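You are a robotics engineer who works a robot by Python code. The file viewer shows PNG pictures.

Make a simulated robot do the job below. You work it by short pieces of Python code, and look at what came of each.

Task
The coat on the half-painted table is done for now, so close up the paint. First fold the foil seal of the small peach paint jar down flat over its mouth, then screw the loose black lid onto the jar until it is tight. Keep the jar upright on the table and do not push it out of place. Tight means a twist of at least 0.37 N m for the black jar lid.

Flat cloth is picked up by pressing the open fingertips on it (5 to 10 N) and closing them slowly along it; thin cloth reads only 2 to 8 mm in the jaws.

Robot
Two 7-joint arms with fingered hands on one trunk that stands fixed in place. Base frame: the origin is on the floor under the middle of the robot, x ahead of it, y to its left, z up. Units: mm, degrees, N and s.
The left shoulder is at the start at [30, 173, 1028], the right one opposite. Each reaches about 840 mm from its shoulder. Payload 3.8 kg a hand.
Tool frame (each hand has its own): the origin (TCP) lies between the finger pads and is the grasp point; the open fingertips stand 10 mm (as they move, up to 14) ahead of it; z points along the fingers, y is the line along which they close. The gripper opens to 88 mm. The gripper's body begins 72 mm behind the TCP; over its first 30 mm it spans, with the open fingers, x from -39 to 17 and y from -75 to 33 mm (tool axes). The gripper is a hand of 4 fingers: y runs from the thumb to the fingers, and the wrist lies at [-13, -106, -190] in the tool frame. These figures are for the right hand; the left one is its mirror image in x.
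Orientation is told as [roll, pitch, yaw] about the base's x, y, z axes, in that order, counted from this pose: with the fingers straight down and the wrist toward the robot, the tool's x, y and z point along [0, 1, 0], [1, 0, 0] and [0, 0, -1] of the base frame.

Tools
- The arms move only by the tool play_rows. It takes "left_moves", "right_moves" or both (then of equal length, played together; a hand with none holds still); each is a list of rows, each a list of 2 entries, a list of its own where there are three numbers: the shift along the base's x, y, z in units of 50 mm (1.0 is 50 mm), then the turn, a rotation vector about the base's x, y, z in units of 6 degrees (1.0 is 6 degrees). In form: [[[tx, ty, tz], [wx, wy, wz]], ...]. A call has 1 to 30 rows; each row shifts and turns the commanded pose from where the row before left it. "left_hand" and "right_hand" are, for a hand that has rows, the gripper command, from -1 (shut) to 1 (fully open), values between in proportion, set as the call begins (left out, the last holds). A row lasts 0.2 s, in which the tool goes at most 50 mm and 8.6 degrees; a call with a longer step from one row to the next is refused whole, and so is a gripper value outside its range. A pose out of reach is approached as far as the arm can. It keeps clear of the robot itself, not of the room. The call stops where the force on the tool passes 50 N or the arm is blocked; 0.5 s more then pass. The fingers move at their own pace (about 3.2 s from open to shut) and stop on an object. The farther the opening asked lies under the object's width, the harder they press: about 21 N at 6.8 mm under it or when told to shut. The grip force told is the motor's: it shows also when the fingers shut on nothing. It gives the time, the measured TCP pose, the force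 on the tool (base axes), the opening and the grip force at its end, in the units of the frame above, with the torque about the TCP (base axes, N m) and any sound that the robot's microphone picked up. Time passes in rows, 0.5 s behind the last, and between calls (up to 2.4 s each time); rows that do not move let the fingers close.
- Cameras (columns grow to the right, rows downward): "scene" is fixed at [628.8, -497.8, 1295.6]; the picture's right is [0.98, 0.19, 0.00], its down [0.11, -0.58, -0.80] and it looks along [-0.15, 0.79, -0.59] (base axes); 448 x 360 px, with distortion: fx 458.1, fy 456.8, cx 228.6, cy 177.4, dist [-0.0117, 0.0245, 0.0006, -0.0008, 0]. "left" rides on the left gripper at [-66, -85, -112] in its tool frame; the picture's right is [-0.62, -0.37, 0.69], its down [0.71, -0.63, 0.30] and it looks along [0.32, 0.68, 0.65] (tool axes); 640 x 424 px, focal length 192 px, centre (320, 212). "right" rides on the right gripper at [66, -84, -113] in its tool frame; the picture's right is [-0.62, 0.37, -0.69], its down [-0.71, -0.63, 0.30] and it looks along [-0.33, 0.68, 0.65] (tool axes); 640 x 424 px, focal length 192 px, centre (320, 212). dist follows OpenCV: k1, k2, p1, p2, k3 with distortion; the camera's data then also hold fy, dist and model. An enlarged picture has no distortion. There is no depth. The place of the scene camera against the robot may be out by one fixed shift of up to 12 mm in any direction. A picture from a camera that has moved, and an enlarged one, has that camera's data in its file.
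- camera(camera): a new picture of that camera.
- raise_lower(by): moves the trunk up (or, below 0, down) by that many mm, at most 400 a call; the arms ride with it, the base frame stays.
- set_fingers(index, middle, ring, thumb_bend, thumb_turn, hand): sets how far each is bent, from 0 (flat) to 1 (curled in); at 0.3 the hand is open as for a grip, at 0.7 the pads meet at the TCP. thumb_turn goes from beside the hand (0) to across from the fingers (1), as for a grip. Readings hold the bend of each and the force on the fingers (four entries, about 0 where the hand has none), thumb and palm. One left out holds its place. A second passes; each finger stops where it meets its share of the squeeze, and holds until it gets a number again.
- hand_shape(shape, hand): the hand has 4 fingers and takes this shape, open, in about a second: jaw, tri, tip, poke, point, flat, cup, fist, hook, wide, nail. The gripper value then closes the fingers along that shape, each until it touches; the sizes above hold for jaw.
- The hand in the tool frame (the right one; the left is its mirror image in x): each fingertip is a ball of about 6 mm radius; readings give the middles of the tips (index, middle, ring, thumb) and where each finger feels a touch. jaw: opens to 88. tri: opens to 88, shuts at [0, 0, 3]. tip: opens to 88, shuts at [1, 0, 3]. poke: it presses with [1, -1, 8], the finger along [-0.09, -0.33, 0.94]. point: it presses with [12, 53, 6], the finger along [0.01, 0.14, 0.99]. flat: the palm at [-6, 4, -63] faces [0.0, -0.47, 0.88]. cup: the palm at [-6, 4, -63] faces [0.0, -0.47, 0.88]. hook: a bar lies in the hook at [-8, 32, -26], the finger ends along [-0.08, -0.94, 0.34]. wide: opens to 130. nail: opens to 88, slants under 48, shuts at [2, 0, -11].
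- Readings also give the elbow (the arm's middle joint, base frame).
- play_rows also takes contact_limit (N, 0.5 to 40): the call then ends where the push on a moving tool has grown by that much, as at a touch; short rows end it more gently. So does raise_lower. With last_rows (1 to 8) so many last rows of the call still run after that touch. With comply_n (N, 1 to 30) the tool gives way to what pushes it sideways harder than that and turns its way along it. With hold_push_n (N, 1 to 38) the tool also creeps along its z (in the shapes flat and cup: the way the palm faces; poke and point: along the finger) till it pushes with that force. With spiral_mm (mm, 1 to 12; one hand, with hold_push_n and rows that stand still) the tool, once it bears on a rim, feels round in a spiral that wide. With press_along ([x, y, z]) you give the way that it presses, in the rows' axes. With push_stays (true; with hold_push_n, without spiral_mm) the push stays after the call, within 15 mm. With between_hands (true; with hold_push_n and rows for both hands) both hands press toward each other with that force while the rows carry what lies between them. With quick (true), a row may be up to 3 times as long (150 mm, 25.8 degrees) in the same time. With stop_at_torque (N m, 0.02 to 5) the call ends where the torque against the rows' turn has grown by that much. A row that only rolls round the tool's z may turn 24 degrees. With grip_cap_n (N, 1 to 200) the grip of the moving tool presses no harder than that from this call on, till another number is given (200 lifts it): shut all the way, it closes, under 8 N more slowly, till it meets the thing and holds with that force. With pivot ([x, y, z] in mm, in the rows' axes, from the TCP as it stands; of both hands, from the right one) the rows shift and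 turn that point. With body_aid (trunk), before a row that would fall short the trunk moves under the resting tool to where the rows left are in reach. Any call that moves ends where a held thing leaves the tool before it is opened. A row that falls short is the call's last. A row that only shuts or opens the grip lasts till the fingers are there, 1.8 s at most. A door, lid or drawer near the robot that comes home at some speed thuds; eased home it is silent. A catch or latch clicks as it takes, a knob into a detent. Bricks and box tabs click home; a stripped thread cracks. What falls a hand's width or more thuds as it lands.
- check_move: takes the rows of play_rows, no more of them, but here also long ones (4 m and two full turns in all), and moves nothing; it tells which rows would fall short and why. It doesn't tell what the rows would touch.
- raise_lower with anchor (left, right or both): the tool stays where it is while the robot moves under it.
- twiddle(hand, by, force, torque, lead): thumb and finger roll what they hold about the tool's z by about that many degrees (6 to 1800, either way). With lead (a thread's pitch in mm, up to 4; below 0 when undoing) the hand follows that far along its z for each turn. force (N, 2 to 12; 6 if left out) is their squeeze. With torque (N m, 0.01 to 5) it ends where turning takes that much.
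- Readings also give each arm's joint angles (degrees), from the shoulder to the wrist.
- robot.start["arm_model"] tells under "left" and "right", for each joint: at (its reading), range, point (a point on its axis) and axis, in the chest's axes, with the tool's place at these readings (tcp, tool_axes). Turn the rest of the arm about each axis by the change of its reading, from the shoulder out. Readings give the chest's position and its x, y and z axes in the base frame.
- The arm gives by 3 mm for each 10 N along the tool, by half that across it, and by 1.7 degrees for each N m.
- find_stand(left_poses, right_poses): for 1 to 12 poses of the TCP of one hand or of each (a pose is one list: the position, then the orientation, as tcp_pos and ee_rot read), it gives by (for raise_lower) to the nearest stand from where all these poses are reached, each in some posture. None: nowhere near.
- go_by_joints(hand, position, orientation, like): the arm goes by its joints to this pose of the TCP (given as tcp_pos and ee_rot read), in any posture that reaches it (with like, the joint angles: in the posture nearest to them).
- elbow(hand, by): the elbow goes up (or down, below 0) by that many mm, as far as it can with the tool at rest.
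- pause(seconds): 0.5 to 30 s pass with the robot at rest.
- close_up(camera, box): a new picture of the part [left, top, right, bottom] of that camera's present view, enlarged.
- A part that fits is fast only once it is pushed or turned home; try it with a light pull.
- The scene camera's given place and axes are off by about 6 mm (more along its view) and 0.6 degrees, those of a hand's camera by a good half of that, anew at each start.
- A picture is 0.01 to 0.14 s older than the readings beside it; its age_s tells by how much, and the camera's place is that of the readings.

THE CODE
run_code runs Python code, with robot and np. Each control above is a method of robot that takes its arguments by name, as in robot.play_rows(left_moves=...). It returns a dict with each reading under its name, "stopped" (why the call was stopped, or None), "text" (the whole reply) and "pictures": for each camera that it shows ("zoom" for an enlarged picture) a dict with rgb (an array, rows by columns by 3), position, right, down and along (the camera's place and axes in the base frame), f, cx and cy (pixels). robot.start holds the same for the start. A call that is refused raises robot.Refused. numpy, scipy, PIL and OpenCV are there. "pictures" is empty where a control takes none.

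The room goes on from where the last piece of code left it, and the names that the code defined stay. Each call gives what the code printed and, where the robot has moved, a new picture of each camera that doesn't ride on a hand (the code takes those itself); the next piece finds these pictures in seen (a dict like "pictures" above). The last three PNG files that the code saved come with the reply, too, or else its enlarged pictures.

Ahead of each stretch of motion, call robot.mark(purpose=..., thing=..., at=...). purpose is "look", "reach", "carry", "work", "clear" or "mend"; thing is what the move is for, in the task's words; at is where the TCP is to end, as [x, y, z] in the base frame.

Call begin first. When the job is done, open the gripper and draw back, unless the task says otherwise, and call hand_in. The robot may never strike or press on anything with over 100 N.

Request:
begin()

```text
The code runs in /workdir/runs/start0.
time: 0.0
left_tcp_pos: [484.7, 301.0, 941.9]
left_ee_rot: [0.0, 0.0, 0.0]
left_ft_force: [0.2, 0.2, -0.6]
left_wrist_torque: [0.0, -0.02, 0.0]
left_grip_width: 87.9
left_grasp_force: 0.1
left_shape: jaw
left_bend: [0.3, 0.3, 0.3, 0.3, 0.97]
left_finger forces: [0.1, 0.0, 0.0, 0.0, 0.1, 0.0]
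left_fingertips: [[-3.9, 48.8, 1.3], [8.6, 50.1, 2.8], [22.6, 49.8, 0.3], [0.4, -50.6, 0.7]]
left_joint angles: [8.6, 13.2, -7.9, 115.8, -22.1, 10.8, -2.1]
left_elbow: [136.1, 299.3, 1306.7]
right_tcp_pos: [565.5, -181.7, 942.7]
right_ee_rot: [0.0, 0.0, -0.1]
right_ft_force: [-0.3, 0.5, 0.7]
right_wrist_torque: [0.0, 0.03, 0.02]
right_grip_width: 87.8
right_grasp_force: 0.1
right_shape: jaw
right_bend: [0.3, 0.3, 0.3, 0.3, 0.97]
right_finger forces: [0.0, 0.1, 0.1, 0.0, 0.1, 0.0]
right_fingertips: [[5.3, 48.9, 1.9], [-8.6, 50.0, 2.7], [-23.5, 50.2, -0.3], [-0.2, -49.9, 0.9]]
right_joint angles: [-21.8, 29.5, -25.5, 102.8, -24.7, 13.9, 18.8]
right_elbow: [207.5, -212.4, 1296.1]
trunk travel left (down, up): [-35.0, 555.0]
chest position: [0.2, 1.5, 1027.3]
chest axes: [[1.0, -0.0002, -0.0003], [0.0002, 1.0, 0.0], [0.0003, 0.0, 1.0]]
at 0 s; pictures: scene
```

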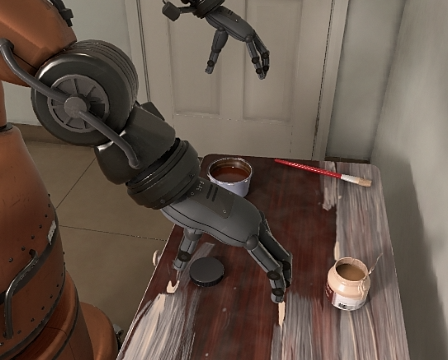

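```python
from PIL import Image
import json
def save(p,name,scale=1):
    im=Image.fromarray(p['rgb'])
    if scale!=1: im=im.resize((im.width*scale,im.height*scale),Image.LANCZOS)
    im.save(name)
def info(p): return {k:(np.round(v,4).tolist() if not isinstance(v,(str,dict)) and v is not None else v) for k,v in p.items() if k!='rgb'}
print(robot.start.keys())
print(robot.start['arm_model'])
print(info(robot.start['pictures']['scene']))
z1=robot.close_up(camera='scene',box=[310,240,400,320])['pictures']['zoom']; print(info(z1),z1['rgb'].shape); save(z1,'z1.png')
pl=robot.camera(camera='left')['pictures']['left']; save(pl,'l.png',2); print(info(pl))
pr=robot.camera(camera='right')['pictures']['right']; save(pr,'r.png',2); print(info(pr))
```

```text
dict_keys(['stopped', 'text', 'time', 'left_tcp_pos', 'left_ee_rot', 'left_ft_force', 'left_wrist_torque', 'left_grip_width', 'left_grasp_force', 'left_shape', 'left_bend', 'left_finger forces', 'left_fingertips', 'left_joint angles', 'left_elbow', 'right_tcp_pos', 'right_ee_rot', 'right_ft_force', 'right_wrist_torque', 'right_grip_width', 'right_grasp_force', 'right_shape', 'right_bend', 'right_finger forces', 'right_fingertips', 'right_joint angles', 'right_elbow', 'trunk travel left (down, up)', 'chest position', 'chest axes', 'pictures', 'arm_model'])
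{'left': {'at': [8.57, 13.24, -7.9, 115.84, -22.11, 10.81, -2.13], 'range': [[-129.0, 129.0], [-84.0, 118.0], [-147.0, 147.0], [2.0, 147.0], [-164.0, 164.0], [-115.0, 115.0], [-172.0, 172.0]], 'point': [[29.8, 119.2, -148.3], [29.7, 173.4, 0.3], [51.6, 208.8, 87.6], [135.8, 297.9, 280.4], [228.0, 313.1, 240.5], [378.0, 314.5, 104.6], [420.2, 314.5, 48.7]], 'axis': [[-0.0003, 0.3429, 0.9394], [-0.1489, 0.9289, -0.3391], [-0.2263, -0.3658, -0.9028], [-0.2797, 0.9122, -0.2995], [-0.7411, -0.0068, 0.6714], [-0.0295, 0.9993, -0.0223], [-0.6021, 0.0001, 0.7984]], 'slides': [False, False, False, False, False, False, False], 'tcp': [484.0, 301.9, -85.1], 'tool_axes': [[0.0002, 1.0, 0.0001], [1.0, -0.0002, 0.0003], [0.0003, 0.0001, -1.0]]}, 'right': {'at': [-21.77, 29.47, -25.53, 102.77, -24.75, 13.93, 18.76], 'range': [[-129.0, 129.0], [-84.0, 118.0], [-147.0, 147.0], [2.0, 147.0], [-164.0, 164.0], [-115.0, 115.0], [-172.0, 172.0]], 'point': [[29.8, -119.3, -148.3], [29.7, -173.5, 0.3], [73.9, -185.8, 85.4], [208.5, -212.7, 268.0], [304.3, -209.4, 234.2], [459.4, -193.9, 105.2], [501.6, -193.9, 49.4]], 'axis': [[0.0003, 0.3429, -0.9394], [-0.371, 0.8724, 0.3184], [0.4566, -0.1272, 0.8805], [0.0137, 0.9906, 0.136], [0.7666, 0.0769, -0.6375], [-0.2563, 0.9469, -0.194], [0.6024, -0.0005, -0.7982]], 'slides': [False, False, False, False, False, False, False], 'tcp': [565.5, -181.4, -84.5], 'tool_axes': [[0.0004, 1.0, -0.0003], [1.0, -0.0004, 0.0007], [0.0007, -0.0003, -1.0]]}}
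{'position': [628.8, -497.8, 1295.6], 'right': [0.9818, 0.1899, 0.0], 'down': [0.1128, -0.5831, -0.8046], 'along': [-0.1528, 0.7899, -0.5939], 'f': 458.1, 'cx': 228.6, 'cy': 177.4, 'fy': 456.8, 'dist': [-0.0117, 0.0245, 0.0006, -0.0008, 0.0], 'model': 'radial', 'age_s': 0.022}
{'position': [628.8, -497.8, 1295.6], 'right': [0.9818, 0.1899, 0.0], 'down': [0.1128, -0.5831, -0.8046], 'along': [-0.1528, 0.7899, -0.5939], 'f': 2043.8, 'cx': -341.1, 'cy': -280.4, 'age_s': 0.022} (358, 448, 3)
{'position': [400.3, 236.4, 1053.8], 'right': [-0.3674, -0.6194, -0.6938], 'down': [-0.6296, 0.7147, -0.3047], 'along': [0.6846, 0.3249, -0.6525], 'f': 191.6, 'cx': 320.0, 'cy': 212.0, 'age_s': 0.021}
{'position': [482.5, -115.9, 1055.6], 'right': [0.3672, -0.6193, 0.694], 'down': [-0.6298, -0.7146, -0.3044], 'along': [0.6845, -0.3253, -0.6524], 'f': 191.6, 'cx': 320.0, 'cy': 212.0, 'age_s': 0.02}
at 0 s; pictures: z1.png, l.png, r.png
```

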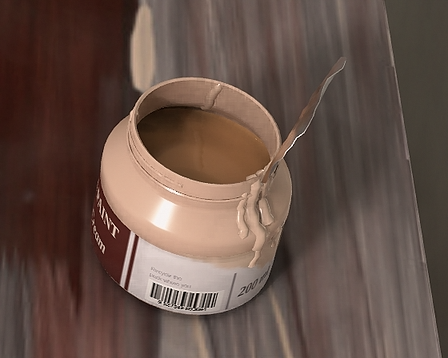

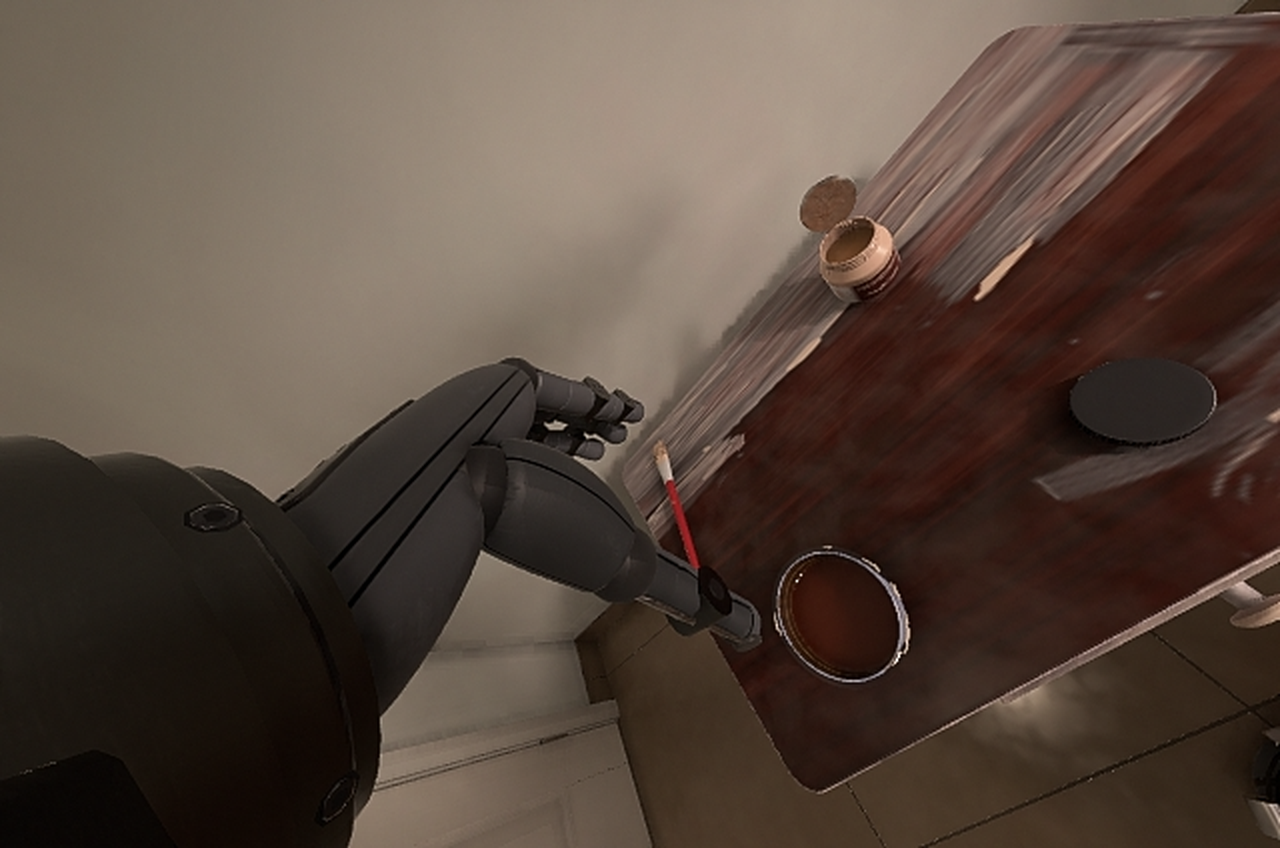

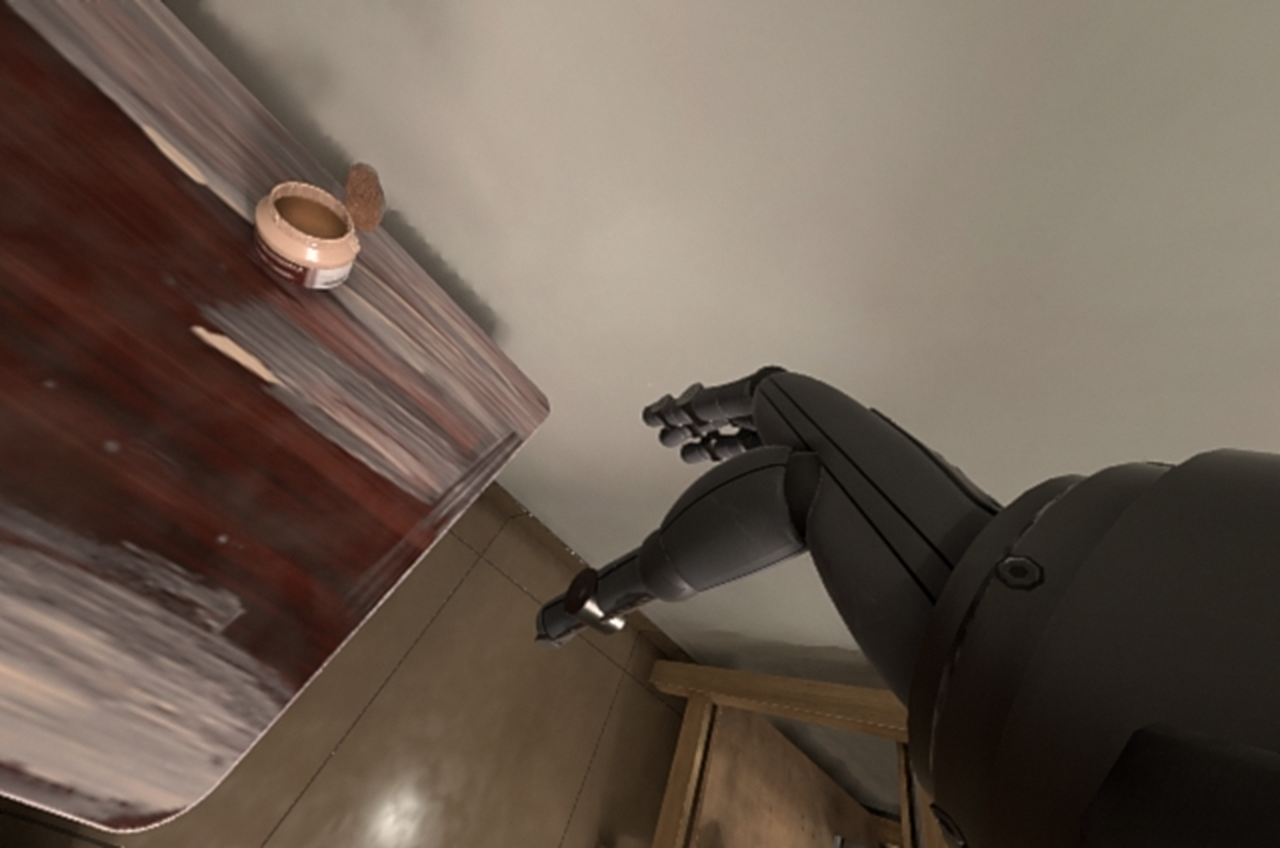

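```python
zl=robot.close_up(camera='left',box=[370,80,490,160])['pictures']['zoom']; print(info(zl),zl['rgb'].shape); save(zl,'zl.png',2)
zr=robot.close_up(camera='right',box=[100,72,220,152])['pictures']['zoom']; print(info(zr),zr['rgb'].shape); save(zr,'zr.png',2)
zs=robot.close_up(camera='scene',box=[315,248,395,312])['pictures']['zoom']; print(info(zs),zs['rgb'].shape); save(zs,'zs.png',2)
```

```text
{'position': [400.3, 236.4, 1053.8], 'right': [-0.3674, -0.6194, -0.6938], 'down': [-0.6296, 0.7147, -0.3047], 'along': [0.6846, 0.3249, -0.6525], 'f': 1015.4, 'cx': -263.0, 'cy': 699.6, 'age_s': 0.021} (424, 640, 3)
{'position': [482.5, -115.9, 1055.6], 'right': [0.3672, -0.6193, 0.694], 'down': [-0.6298, -0.7146, -0.3044], 'along': [0.6845, -0.3253, -0.6524], 'f': 1015.4, 'cx': 1168.0, 'cy': 742.0, 'age_s': 0.02} (424, 640, 3)
{'position': [628.8, -497.8, 1295.6], 'right': [0.9818, 0.1899, 0.0], 'down': [0.1128, -0.5831, -0.8046], 'along': [-0.1528, 0.7899, -0.5939], 'f': 2552.8, 'cx': -481.9, 'cy': -394.8, 'age_s': 0.022} (358, 448, 3)
at 0 s; pictures: zl.png, zr.png, zs.png
```

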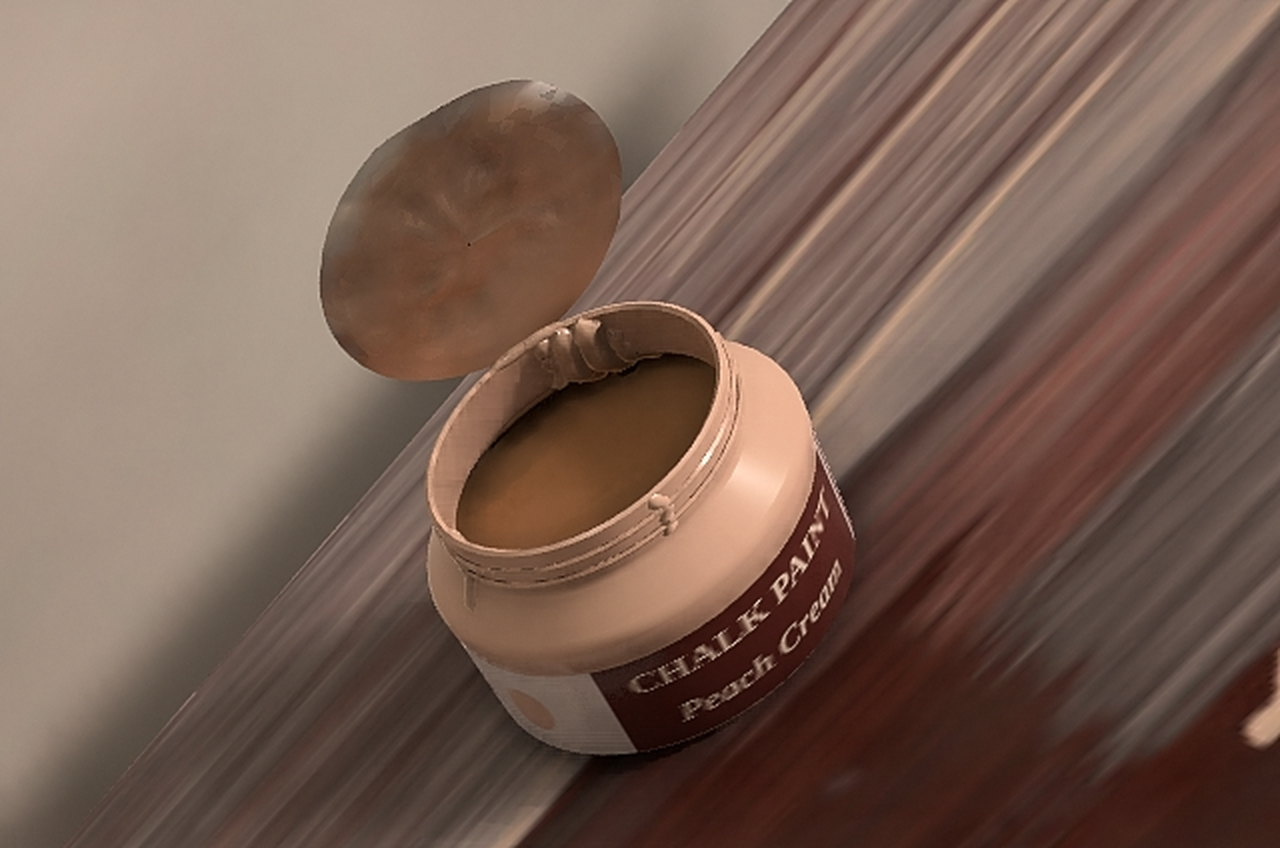

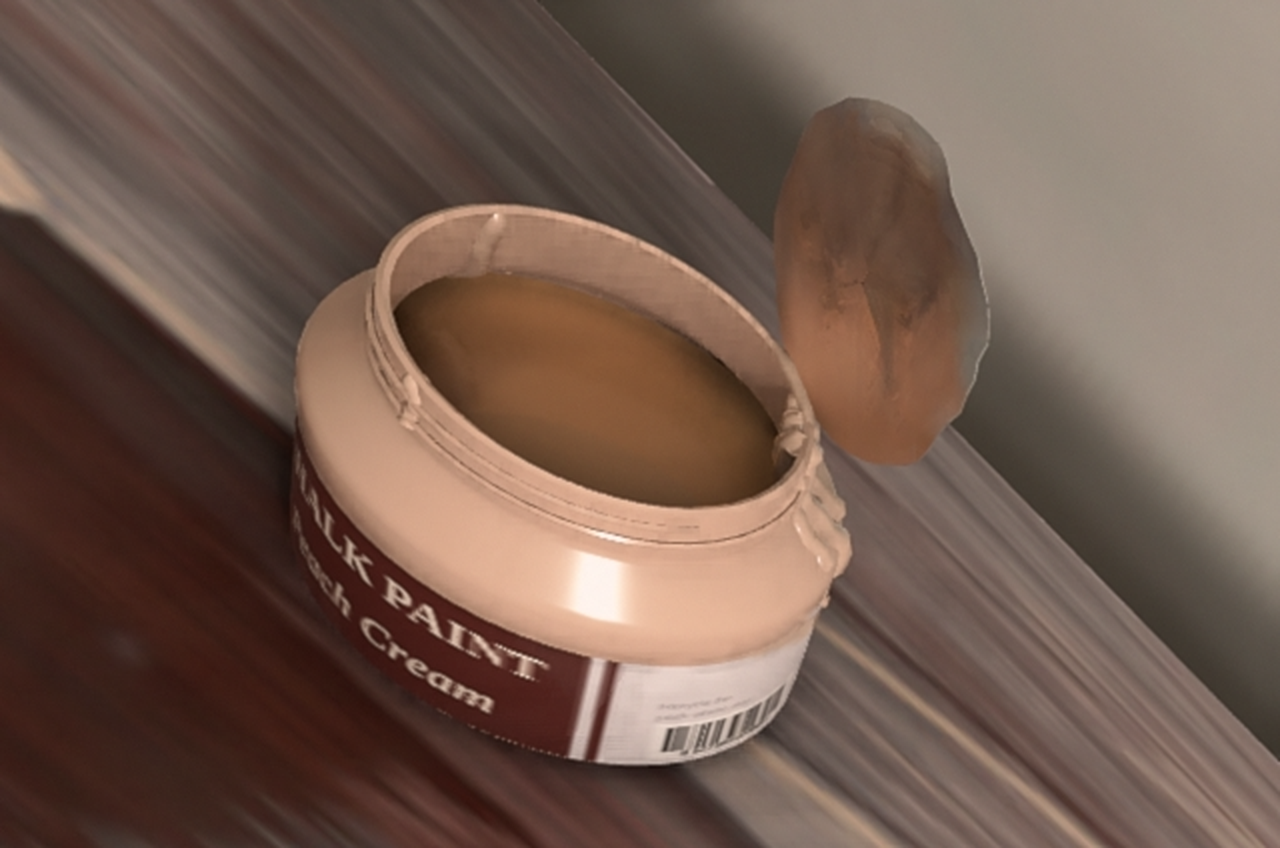

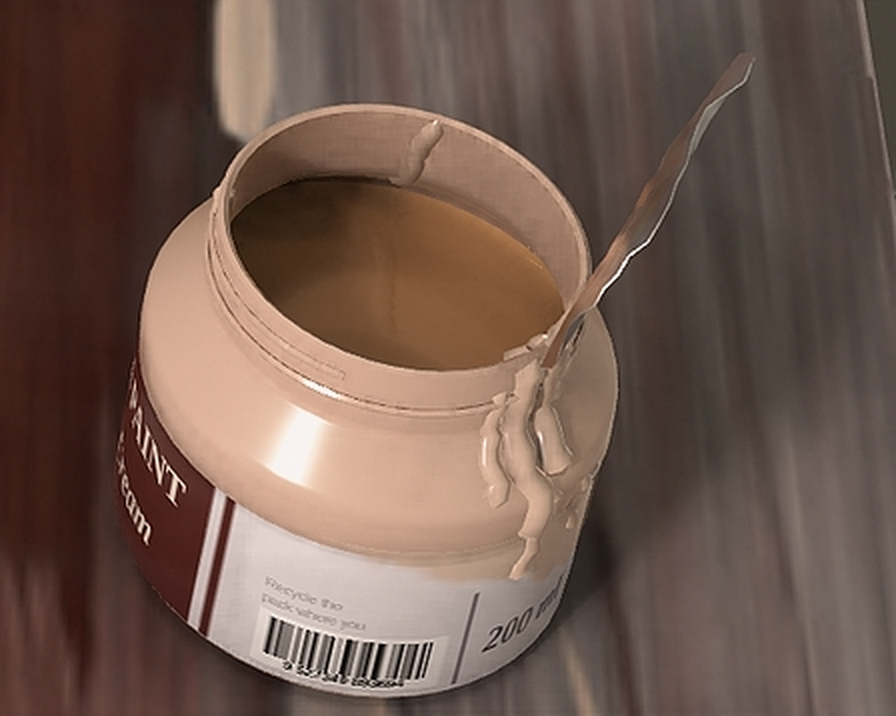

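```python
from scipy.optimize import least_squares
from scipy.spatial.transform import Rotation as Rot
A=lambda x:np.array(x,float)
def ray(p,u,v,s=1):
    u=(u+0.5)/s-0.5; v=(v+0.5)/s-0.5
    d=A(p['along'])+A(p['right'])*(u-p['cx'])/p['f']+A(p['down'])*(v-p['cy'])/p.get('fy',p['f'])
    return A(p['position']),d/np.linalg.norm(d)
def proj(p,X,s=1):
    d=A(X)-A(p['position']); z=d@A(p['along'])
    u=p['cx']+p['f']*(d@A(p['right']))/z; v=p['cy']+p.get('fy',p['f'])*(d@A(p['down']))/z
    return np.stack([(u+0.5)*s-0.5,(v+0.5)*s-0.5],-1)
def tri(rs):
    M=np.zeros((3,3));b=np.zeros(3)
    for o,d in rs:
        P=np.eye(3)-np.outer(d,d);M+=P;b+=P@o
    X=np.linalg.solve(M,b)
    return X,[round(float(np.linalg.norm(np.cross(X-o,d))),2) for o,d in rs]
def onz(p,u,v,z,s=1):
    o,d=ray(p,u,v,s); return o+d*(z-o[2])/d[2]
def circ(P):
    P=A(P)[:,:2]
    r=least_squares(lambda q:np.linalg.norm(P-q[:2],axis=1)-q[2],[*P.mean(0),30])
    return r.x,np.std(r.fun)
rimL=[(427,490),(437,440),(470,392),(530,337),(590,309),(640,301),(690,311),(720,340),(729,380),(715,425),(680,472),(620,517),(560,545),(510,555),(465,547),(438,523)]
rimR=[(376,280),(390,240),(430,213),(490,204),(560,212),(640,238),(710,279),(770,337),(805,400),(812,445),(785,492),(740,510),(680,513),(600,499),(520,463),(450,412),(395,340)]
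rimS=[(221,205),(240,155),(290,118),(360,103),(430,110),(500,140),(560,190),(590,255),(450,378),(380,369),(310,338),(255,290),(228,245)]
for z in [780,790,800,810,820,830]:
    print(z,[ (np.round(c[0],1),round(c[1],2)) for c in (circ([onz(p,u,v,z,2) for u,v in pts]) for p,pts in ((zl,rimL),(zr,rimR),(zs,rimS)))])
print('foil centre',tri([ray(zl,469,243,2),ray(zr,862,283,2)]))
print('drip',tri([ray(zl,657,497,2),ray(zr,410,380,2)]),tri([ray(zl,657,497,2),ray(zr,410,380,2),ray(zs,219,190,2)]))
print('drip2',tri([ray(zl,455,532,2),ray(zr,497,216,2)]),tri([ray(zl,455,532,2),ray(zr,497,216,2),ray(zs,436,122,2)]))
ll=robot.close_up(camera='left',box=[512,162,632,242])['pictures']['zoom']; save(ll,'ll.png',2)
ls=robot.close_up(camera='scene',box=[168,240,248,304])['pictures']['zoom']; save(ls,'ls.png',2)
sc=robot.close_up(camera='scene',box=[110,120,410,360])['pictures']['zoom']; save(sc,'sc.png',2)
```

```text
780 [(array([645.1, 127.2,  21.2]), np.float64(0.27)), (array([667.3,  37.3,  21. ]), np.float64(0.19)), (array([719.6,  -3.8,  24.2]), np.float64(0.15))]
790 [(array([636.1, 131.2,  20.4]), np.float64(0.26)), (array([660.6,  31.8,  20.3]), np.float64(0.19)), (array([717.9, -13.4,  23.7]), np.float64(0.15))]
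800 [(array([627.2, 135.2,  19.7]), np.float64(0.25)), (array([653.9,  26.2,  19.5]), np.float64(0.18)), (array([716.1, -23. ,  23.2]), np.float64(0.14))]
810 [(array([618.2, 139.2,  18.9]), np.float64(0.24)), (array([647.2,  20.6,  18.7]), np.float64(0.17)), (array([714.3, -32.6,  22.8]), np.float64(0.14))]
820 [(array([609.3, 143.2,  18.1]), np.float64(0.23)), (array([640.5,  15.1,  18. ]), np.float64(0.17)), (array([712.6, -42.2,  22.3]), np.float64(0.14))]
830 [(array([600.4, 147.2,  17.3]), np.float64(0.22)), (array([633.8,   9.5,  17.2]), np.float64(0.16)), (array([710.8, -51.7,  21.8]), np.float64(0.13))]
foil centre (array([759.6702394 ,  75.97838777, 713.14189668]), [0.11, 0.11])
drip (array([701.80054182,  94.69564659, 684.58666221]), [0.51, 0.51]) (array([705.2918543 ,  94.8940864 , 681.44748712]), [2.02, 2.1, 2.45])
drip2 (array([735.52427837, 115.91792354, 684.33323835]), [0.52, 0.52]) (array([739.62446866, 116.42013017, 681.16300805]), [2.28, 2.2, 2.78])
at 0 s; pictures: ll.png, ls.png, sc.png
```

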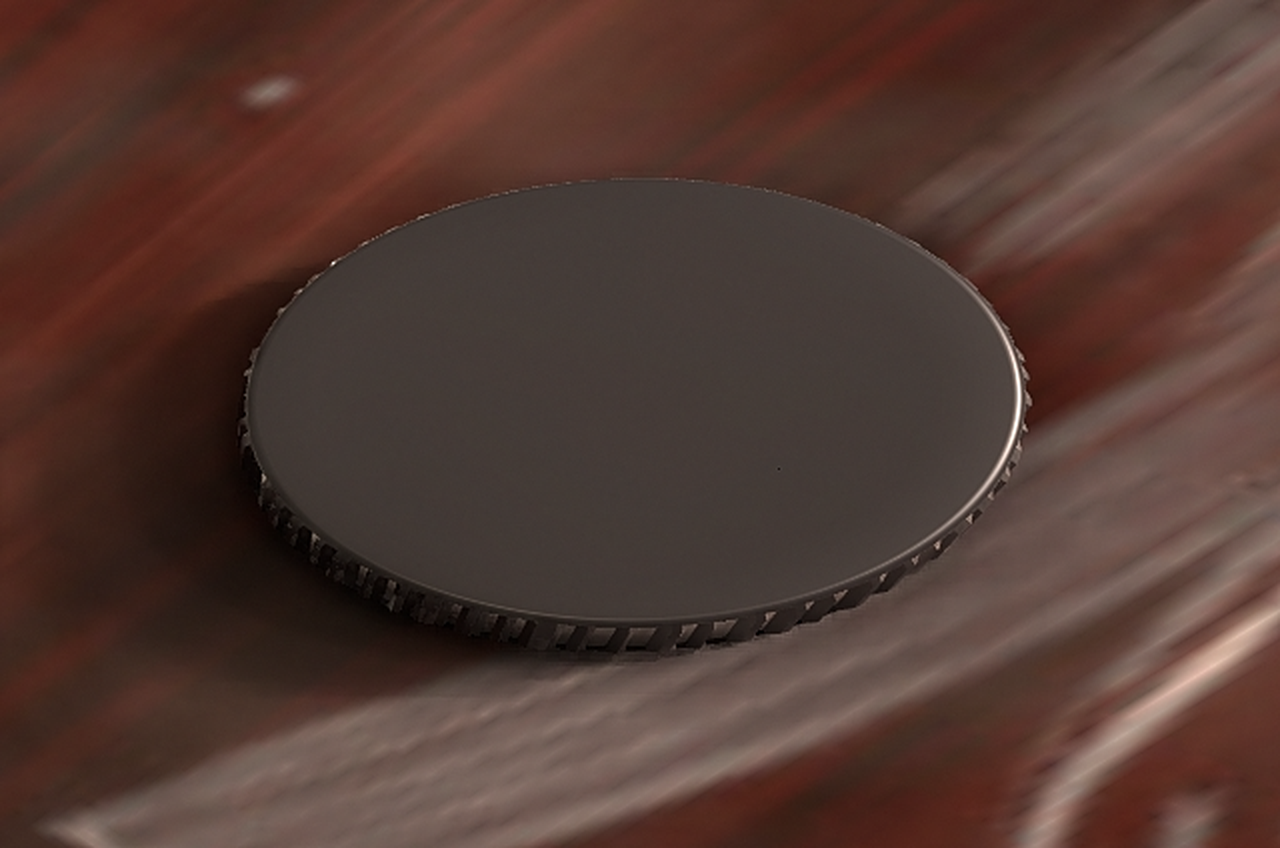

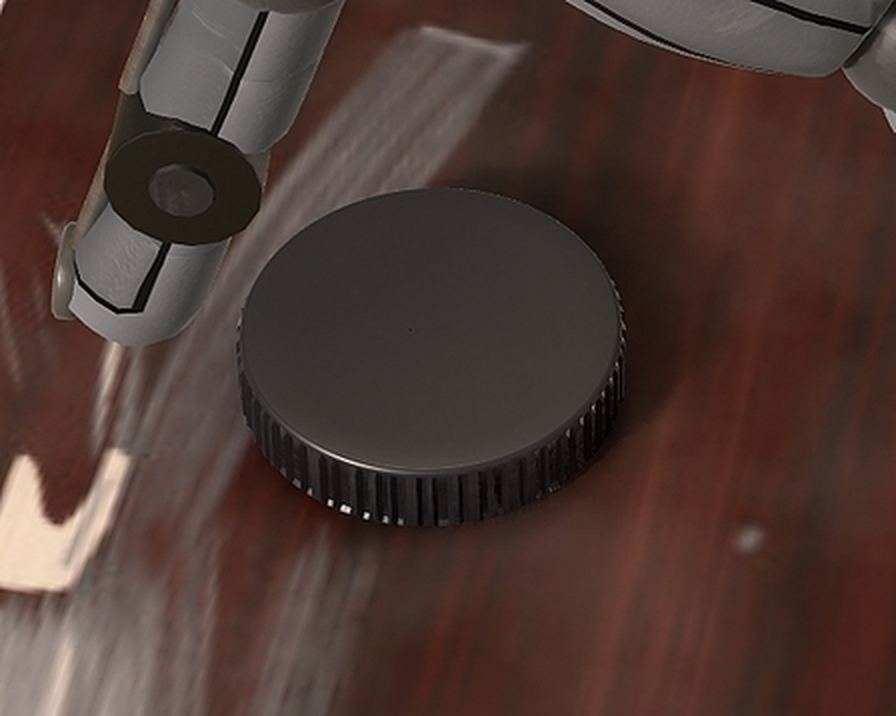

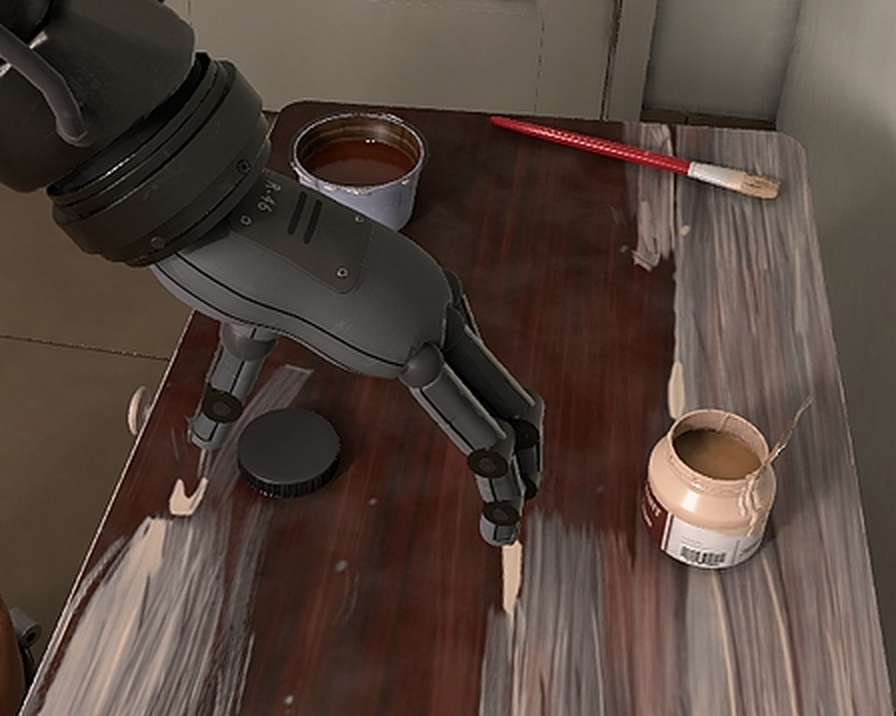

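```python
for z in [676,680,682,684,686]:
    print(z,[ (np.round(c[0],1),round(c[1],2)) for c in (circ([onz(p,u,v,z,2) for u,v in pts]) for p,pts in ((zl,rimL),(zr,rimR),(zs,rimS)))])
print('spot',tri([ray(ll,269,92,2),ray(ls,749,539,2)]))
print('spot',tri([ray(pl,1074,341,2),ray(sc,373,501,2)]))
print('spot2',tri([ray(pl,1153,295,2),ray(sc,341,566,2)]))
print('stroke tip',tri([ray(pl,975,299,2),ray(pr,193,328,2)]))
print('stroke end',tri([ray(pl,1036,238,2),ray(pr,281,385,2),ray(sc,511,617,2)]))
print('corner',tri([ray(ll,40,826,2),ray(ls,528,46,2)]))
lidL=[(248,410),(270,330),(340,262),(440,212),(560,184),(680,179),(800,198),(900,235),(980,296),(1022,380),(1005,470),(940,545),(830,598),(700,621),(600,625),(480,605),(370,566),(285,500)]
lidS=[(241,340),(262,268),(330,211),(430,188),(520,202),(590,250),(621,320),(605,392),(540,450),(430,476),(330,457),(265,405)]
for z in [620,625,630,635,640]:
    print(z,[ (np.round(c[0],1),round(c[1],2)) for c in (circ([onz(p,u,v,z,2) for u,v in pts]) for p,pts in ((ll,lidL),(ls,lidS)))])
# foil disc
foilL=[(320,280),(333,215),(375,152),(440,108),(510,80),(560,87),(600,118),(622,180),(612,245),(580,300),(470,374),(410,380),(360,362),(330,325)]
foilR=[(850,97),(905,112),(942,150),(955,205),(980,265),(990,325),(975,385),(945,430),(900,465),(850,452),(785,340),(775,230),(790,165),(815,115)]
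def res(q):
    c=q[:3]; n=A([np.cos(q[3])*np.cos(q[4]),np.sin(q[3])*np.cos(q[4]),np.sin(q[4])]); out=[]
    for p,pts in((zl,foilL),(zr,foilR)):
        for u,v in pts:
            o,d=ray(p,u,v,2); X=o+d*((c-o)@n)/(d@n); out.append(np.linalg.norm(X-c)-q[5])
    return out
r=least_squares(res,[760,76,713,-0.3,-0.3,28]); print(r.x[:3],np.degrees(r.x[3:5]),r.x[5],np.std(r.fun))
print('tub',tri([ray(pl,842,615,2),ray(sc,358,150,2)]))
```

```text
676 [(array([738. ,  85.7,  29.3]), np.float64(0.37)), (array([737. ,  95.1,  29. ]), np.float64(0.27)), (array([737.9,  95.8,  29. ]), np.float64(0.18))]
680 [(array([734.5,  87.3,  29. ]), np.float64(0.37)), (array([734.3,  92.9,  28.7]), np.float64(0.26)), (array([737.2,  92. ,  28.9]), np.float64(0.18))]
682 [(array([732.7,  88.1,  28.8]), np.float64(0.37)), (array([733. ,  91.8,  28.5]), np.float64(0.26)), (array([736.9,  90. ,  28.8]), np.float64(0.18))]
684 [(array([730.9,  88.9,  28.7]), np.float64(0.36)), (array([731.7,  90.7,  28.3]), np.float64(0.26)), (array([736.5,  88.1,  28.7]), np.float64(0.18))]
686 [(array([729.1,  89.7,  28.5]), np.float64(0.36)), (array([730.3,  89.6,  28.2]), np.float64(0.26)), (array([736.2,  86.2,  28.6]), np.float64(0.18))]
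spot (array([531.18086877,  65.86281188, 612.34276341]), [0.78, 0.78])
spot (array([531.29301407,  65.85734377, 613.51585139]), [0.57, 0.57])
spot2 (array([521.5621318 ,  13.944331  , 612.64028626]), [0.03, 0.03])
stroke tip (array([614.1522979 ,  66.95344653, 617.63432856]), [0.75, 0.75])
stroke end (array([624.0136612 ,  -2.24306338, 611.9169105 ]), [2.42, 1.23, 2.36])
corner (array([469.56320346, 172.99698593, 612.92072781]), [0.74, 0.74])
620 [(array([470.8,  87.7,  33. ]), np.float64(0.21)), (array([470.1,  95.4,  33.4]), np.float64(0.28))]
625 [(array([470. ,  89.4,  32.6]), np.float64(0.2)), (array([471.3,  91. ,  33.2]), np.float64(0.28))]
630 [(array([469.2,  91.1,  32.2]), np.float64(0.2)), (array([472.5,  86.6,  32.9]), np.float64(0.28))]
635 [(array([468.3,  92.8,  31.8]), np.float64(0.2)), (array([473.6,  82.2,  32.7]), np.float64(0.27))]
640 [(array([467.5,  94.5,  31.5]), np.float64(0.2)), (array([474.8,  77.9,  32.4]), np.float64(0.27))]
[761.54977351  75.02254051 712.38671448] [-23.59596646 -12.54754205] 28.600346244290442 0.7884840337109705
tub (array([462.54540452, 353.26603173, 675.04321233]), [4.7, 4.7])
at 0 s; pictures: none, as the robot has not moved
```

```python
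import cv2
h1=robot.close_up(camera='scene',box=[150,0,280,104])['pictures']['zoom']; save(h1,'h1.png',2)
h2=robot.close_up(camera='scene',box=[120,140,320,310])['pictures']['zoom']; save(h2,'h2.png',2)
def overlay(p,circles,name,s=2,pts=()):
    im=np.array(Image.fromarray(p['rgb']).resize((p['rgb'].shape[1]*s,p['rgb'].shape[0]*s),Image.LANCZOS))
    t=np.linspace(0,2*np.pi,90)
    for (x,y,z,r) in circles:
        P=proj(p,np.stack([x+r*np.cos(t),y+r*np.sin(t),z+0*t],1),s)
        for q in P: cv2.circle(im,(int(round(q[0])),int(round(q[1]))),1,(0,255,0),-1)
    for X in pts:
        q=proj(p,X,s); cv2.circle(im,(int(round(q[0])),int(round(q[1]))),3,(255,255,0),-1)
    if name: Image.fromarray(im).save(name)
    return im
overlay(zs,[(736.9,90,682,28.8),(736.9,90,670,29),(736.9,90,652,38.5),(736.9,90,615,38.5)],'o.png')
AM=robot.start['arm_model']
def fk(h,q,chest=(0.2,1.5,1027.3)):
    m=AM[h]; R=np.eye(3); t=np.zeros(3); pts=[]
    for i in range(7):
        p=A(m['point'][i]); a=A(m['axis'][i]); a/=np.linalg.norm(a)
        pts.append(R@p+t+A(chest))
        Ri=Rot.from_rotvec(a*np.radians(q[i]-m['at'][i])).as_matrix()
        t=t+R@(p-Ri@p); R=R@Ri
    return R@A(m['tcp'])+t+A(chest), R@A(m['tool_axes']).T, pts
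for e in [2,5,10,15,20,25,30,40,50]:
    q=list(AM['left']['at']); q[3]=e; p,R,pts=fk('left',q); print(e,np.linalg.norm(pts[5]-pts[1]))
print(robot.find_stand(left_poses=[[731,90,680,0,0,y] for y in (-20,0,20)])['text'])
print(robot.find_stand(left_poses=[[731,90,680,0,0,y] for y in (-10,0,10)])['text'])
print(robot.find_stand(left_poses=[[731,90,680,0,0,y] for y in (0,)])['text'])
print(robot.check_move(left_moves=[[[(731-484.7)/50,(90-301)/50,(680-941.9)/50],[0,0,0]]]))
```

```text
2 621.1934490226523
5 622.5553268153169
10 623.8781326543993
15 624.015204132891
20 622.9662791049874
25 620.7333636412559
30 617.3207284077648
40 606.98465402856
50 592.0371199030101
by: None
by: None
by: None
{'stopped': None, 'text': 'every row is in reach\nleft fingertips at the last pose, as now bent (base frame): [[780.0, 86.0, 679.0], [781.0, 100.0, 678.0], [781.0, 114.0, 681.0], [681.0, 91.0, 680.0]]', 'every row is in reach': '', 'left fingertips at the last pose, as now bent (base frame)': [[780.0, 86.0, 679.0], [781.0, 100.0, 678.0], [781.0, 114.0, 681.0], [681.0, 91.0, 680.0]], 'pictures': {}}
at 0 s; pictures: scene, h1.png, h2.png, o.png
```

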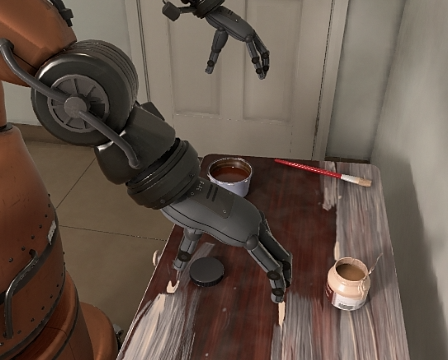

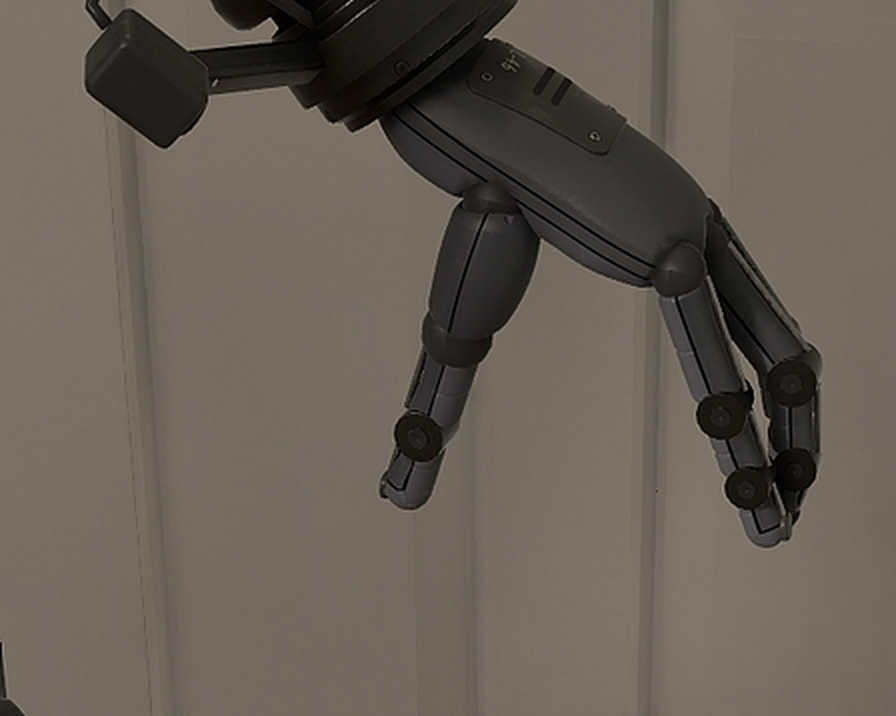

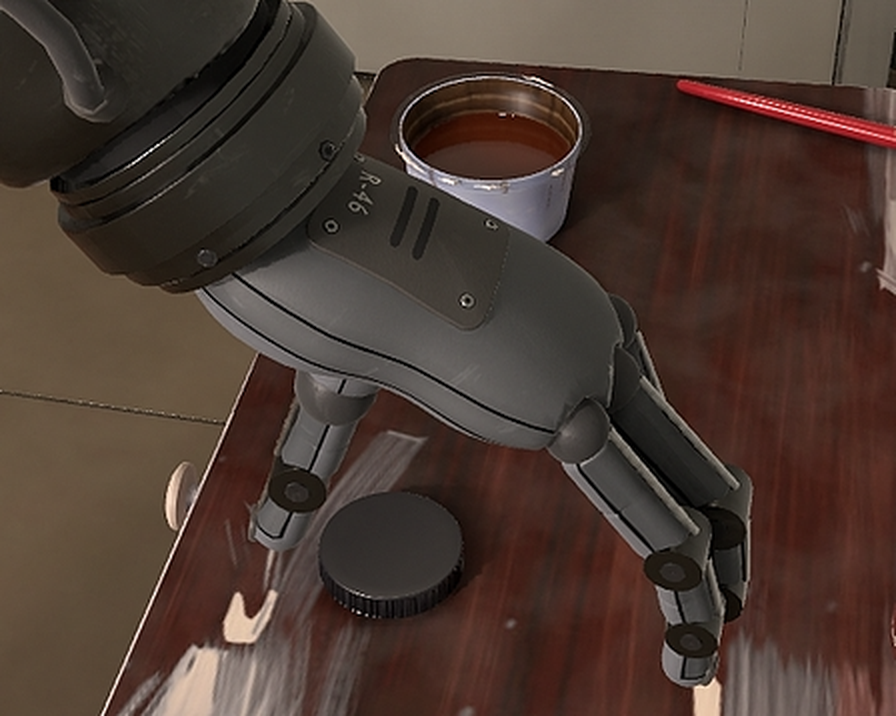

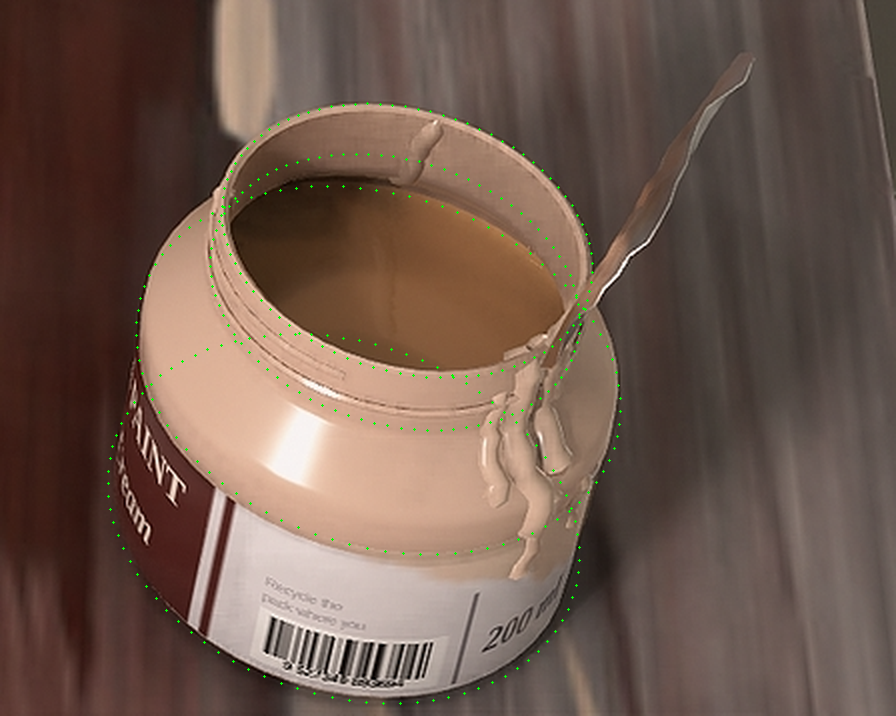

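```python
R0=np.array([[0,1,0],[1,0,0],[0,0,-1]],float).T
def Rrpy(r): return Rot.from_euler('xyz',r,degrees=True).as_matrix()@R0
def rpy(R): return Rot.from_matrix(R@R0.T).as_euler('xyz',degrees=True)
def Rz(a): return Rot.from_euler('z',a,degrees=True).as_matrix()
def Ry(a): return Rot.from_euler('y',a,degrees=True).as_matrix()
def Rx(a): return Rot.from_euler('x',a,degrees=True).as_matrix()
last=robot.start
def pose(h,r=None):
    r=r or last
    return A(r[h+'_tcp_pos']),Rrpy(r[h+'_ee_rot'])
def row(a,b):
    return [((b[0]-a[0])/50).tolist(),(np.degrees(Rot.from_matrix(b[1]@a[1].T).as_rotvec())/6).tolist()]
def rows(seq): return [row(a,b) for a,b in zip(seq[:-1],seq[1:])]
J=A([731.5,90,684])
def Rleft(yaw,t,pitch=0): return Rz(yaw)@Ry(pitch)@Rx(-t)@R0   # ring side lower by t
def Rright(head,pitch,roll=0): # z heading, pitched down
    B=np.array([[0,0,1],[0,-1,0],[1,0,0]],float).T
    return Rz(head)@Ry(pitch)@Rx(roll)@B
for t in (0,12,20):
    out=[]
    for yaw in range(-50,61,10):
        R=Rleft(yaw,t); p=J+A([0,0,-2])
        w=p+R@A([13,-106,-190]); d=np.linalg.norm(w-A([30,175,1027.6]))
        r=robot.check_move(left_moves=rows([pose('left'),(p,R)]))
        out.append((yaw,round(d),r['text'].split('\n')[0][:110]))
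    print(t); [print('  ',o) for o in out]
```

```text
0
   (-50, 662, 'left hand would fall short: row 1 (row 1: the arm is stretched; short by 42.0 mm and 5.0 degrees; no clear pos')
   (-40, 648, 'left hand would fall short: row 1 (row 1: the arm is stretched; short by 27.0 mm and 3.0 degrees; no clear pos')
   (-30, 636, 'left hand would fall short: row 1 (row 1: the arm is stretched; short by 13.0 mm and 1.0 degrees; no clear pos')
   (-20, 627, 'every row is in reach')
   (-10, 622, 'every row is in reach')
   (0, 620, 'every row is in reach')
   (10, 622, 'every row is in reach')
   (20, 627, 'every row is in reach')
   (30, 636, 'left hand would fall short: row 1 (row 1: the arm is stretched; short by 12.0 mm and 1.0 degrees; no clear pos')
   (40, 647, 'left hand would fall short: row 1 (row 1: the arm is stretched; short by 25.0 mm and 2.0 degrees; no clear pos')
   (50, 662, 'left hand would fall short: row 1 (row 1: the arm is stretched; short by 37.0 mm and 4.0 degrees; no clear pos')
   (60, 678, 'left hand would fall short: row 1 (row 1: the arm is stretched; short by 51.0 mm and 8.0 degrees; no clear pos')
12
   (-50, 693, 'left hand would fall short: row 1 (row 1: the arm is stretched; short by 72.0 mm and 9.0 degrees; no clear pos')
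   (-40, 674, 'left hand would fall short: row 1 (row 1: the arm is stretched; short by 54.0 mm and 6.0 degrees; no clear pos')
   (-30, 656, 'left hand would fall short: row 1 (row 1: the arm is stretched; short by 37.0 mm and 3.0 degrees; no clear pos')
   (-20, 641, 'left hand would fall short: row 1 (row 1: the arm is stretched; short by 20.0 mm and 1.0 degrees; no clear pos')
   (-10, 628, 'left hand would fall short: row 1 (row 1: the arm is stretched; short by 5.0 mm and 0.0 degrees; no clear post')
   (0, 618, 'every row is in reach')
   (10, 612, 'every row is in reach')
   (20, 610, 'every row is in reach')
   (30, 613, 'every row is in reach')
   (40, 619, 'every row is in reach')
   (50, 629, 'left hand would fall short: row 1 (row 1: the arm is stretched; short by 6.0 mm and 1.0 degrees; no clear post')
   (60, 643, 'left hand would fall short: row 1 (row 1: the arm is stretched; short by 19.0 mm and 3.0 degrees; no clear pos')
20
   (-50, 715, 'left hand would fall short: row 1 (row 1: the arm is stretched; short by 90.0 mm and 12.0 degrees; no clear po')
   (-40, 693, 'left hand would fall short: row 1 (row 1: the arm is stretched; short by 71.0 mm and 7.0 degrees; no clear pos')
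   (-30, 672, 'left hand would fall short: row 1 (row 1: the arm is stretched; short by 52.0 mm and 4.0 degrees; no clear pos')
   (-20, 652, 'left hand would fall short: row 1 (row 1: the arm is stretched; short by 33.0 mm and 2.0 degrees; no clear pos')
   (-10, 634, 'left hand would fall short: row 1 (row 1: the arm is stretched; short by 12.0 mm and 1.0 degrees; no clear pos')
   (0, 620, 'every row is in reach')
   (10, 609, 'every row is in reach')
   (20, 602, 'every row is in reach')
   (30, 601, 'every row is in reach')
   (40, 603, 'every row is in reach')
   (50, 611, 'every row is in reach')
   (60, 622, 'every row is in reach')
at 0 s; pictures: scene
```

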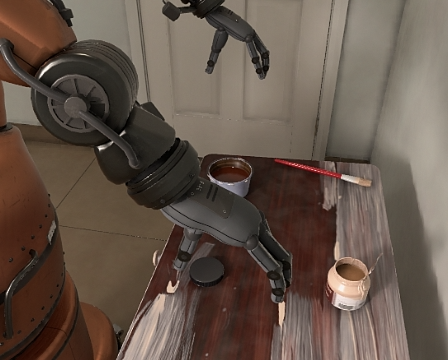

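```python
for dz in (0,35):
  for pitch in (15,20,25,30):
    for head in (40,50,60):
        R=Rright(head,pitch); p=A([731.5,90,648+dz])+R@A([0,0,3])
        w=p+R@A([-13,-106,-190]); d=np.linalg.norm(w-A([30,-172,1027.6])); cam=p+R@A([66,-84,-113])-A([0,0,dz])
        r=robot.check_move(right_moves=rows([pose('right'),(p+R@A([0,0,-70]),R),(p,R)]))
        print(dz,pitch,head,round(d),np.round(cam),r['text'].split('\n')[0][:130])
```

```text
0 15 40 641 [609.  97. 740.] right hand would fall short: row 2 (row 2: joint 2 at its end (1 is at the shoulder); short by 22.0 mm and 0.0 degrees; no clear p
0 15 50 637 [610.  76. 740.] right hand would fall short: row 2 (row 2: joint 2 at its end (1 is at the shoulder); short by 17.0 mm and 0.0 degrees; no clear p
0 15 60 641 [614.  55. 740.] right hand would fall short: row 2 (row 2: joint 2 at its end (1 is at the shoulder); short by 23.0 mm and 0.0 degrees; no clear p
0 20 40 636 [616. 102. 748.] right hand would fall short: row 2 (row 2: joint 2 at its end (1 is at the shoulder); short by 14.0 mm and 0.0 degrees; no clear p
0 20 50 632 [615.  82. 748.] right hand would fall short: row 2 (row 2: joint 2 at its end (1 is at the shoulder); short by 10.0 mm and 0.0 degrees; no clear p
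0 20 60 635 [618.  62. 748.] right hand would fall short: row 2 (row 2: joint 2 at its end (1 is at the shoulder); short by 14.0 mm and 0.0 degrees; no clear p
0 25 40 633 [623. 108. 754.] right hand would fall short: row 2 (row 2: joint 2 at its end (1 is at the shoulder); short by 10.0 mm and 0.0 degrees; no clear p
0 25 50 628 [621.  89. 754.] right hand would fall short: row 2 (row 2: joint 2 at its end (1 is at the shoulder); short by 5.0 mm and 0.0 degrees; no clear po
0 25 60 630 [623.  70. 754.] right hand would fall short: row 2 (row 2: joint 2 at its end (1 is at the shoulder); short by 8.0 mm and 0.0 degrees; no clear po
0 30 40 631 [630. 114. 760.] right hand would fall short: row 2 (row 2: joint 2 at its end (1 is at the shoulder); short by 8.0 mm and 0.0 degrees; no clear po
0 30 50 625 [627.  96. 760.] every row is in reach
0 30 60 627 [628.  78. 760.] right hand would fall short: row 2 (row 2: the arm is stretched; short by 5.0 mm and 0.0 degrees; no clear posture reaches the las
35 15 40 623 [609.  97. 740.] every row is in reach
35 15 50 619 [610.  76. 740.] every row is in reach
35 15 60 623 [614.  55. 740.] every row is in reach
35 20 40 619 [616. 102. 748.] every row is in reach
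35 20 50 614 [615.  82. 748.] every row is in reach
35 20 60 617 [618.  62. 748.] every row is in reach
35 25 40 616 [623. 108. 754.] every row is in reach
35 25 50 611 [621.  89. 754.] every row is in reach
35 25 60 613 [623.  70. 754.] every row is in reach
35 30 40 615 [630. 114. 760.] every row is in reach
35 30 50 609 [627.  96. 760.] every row is in reach
35 30 60 611 [628.  78. 760.] every row is in reach
at 0 s; pictures: scene
```

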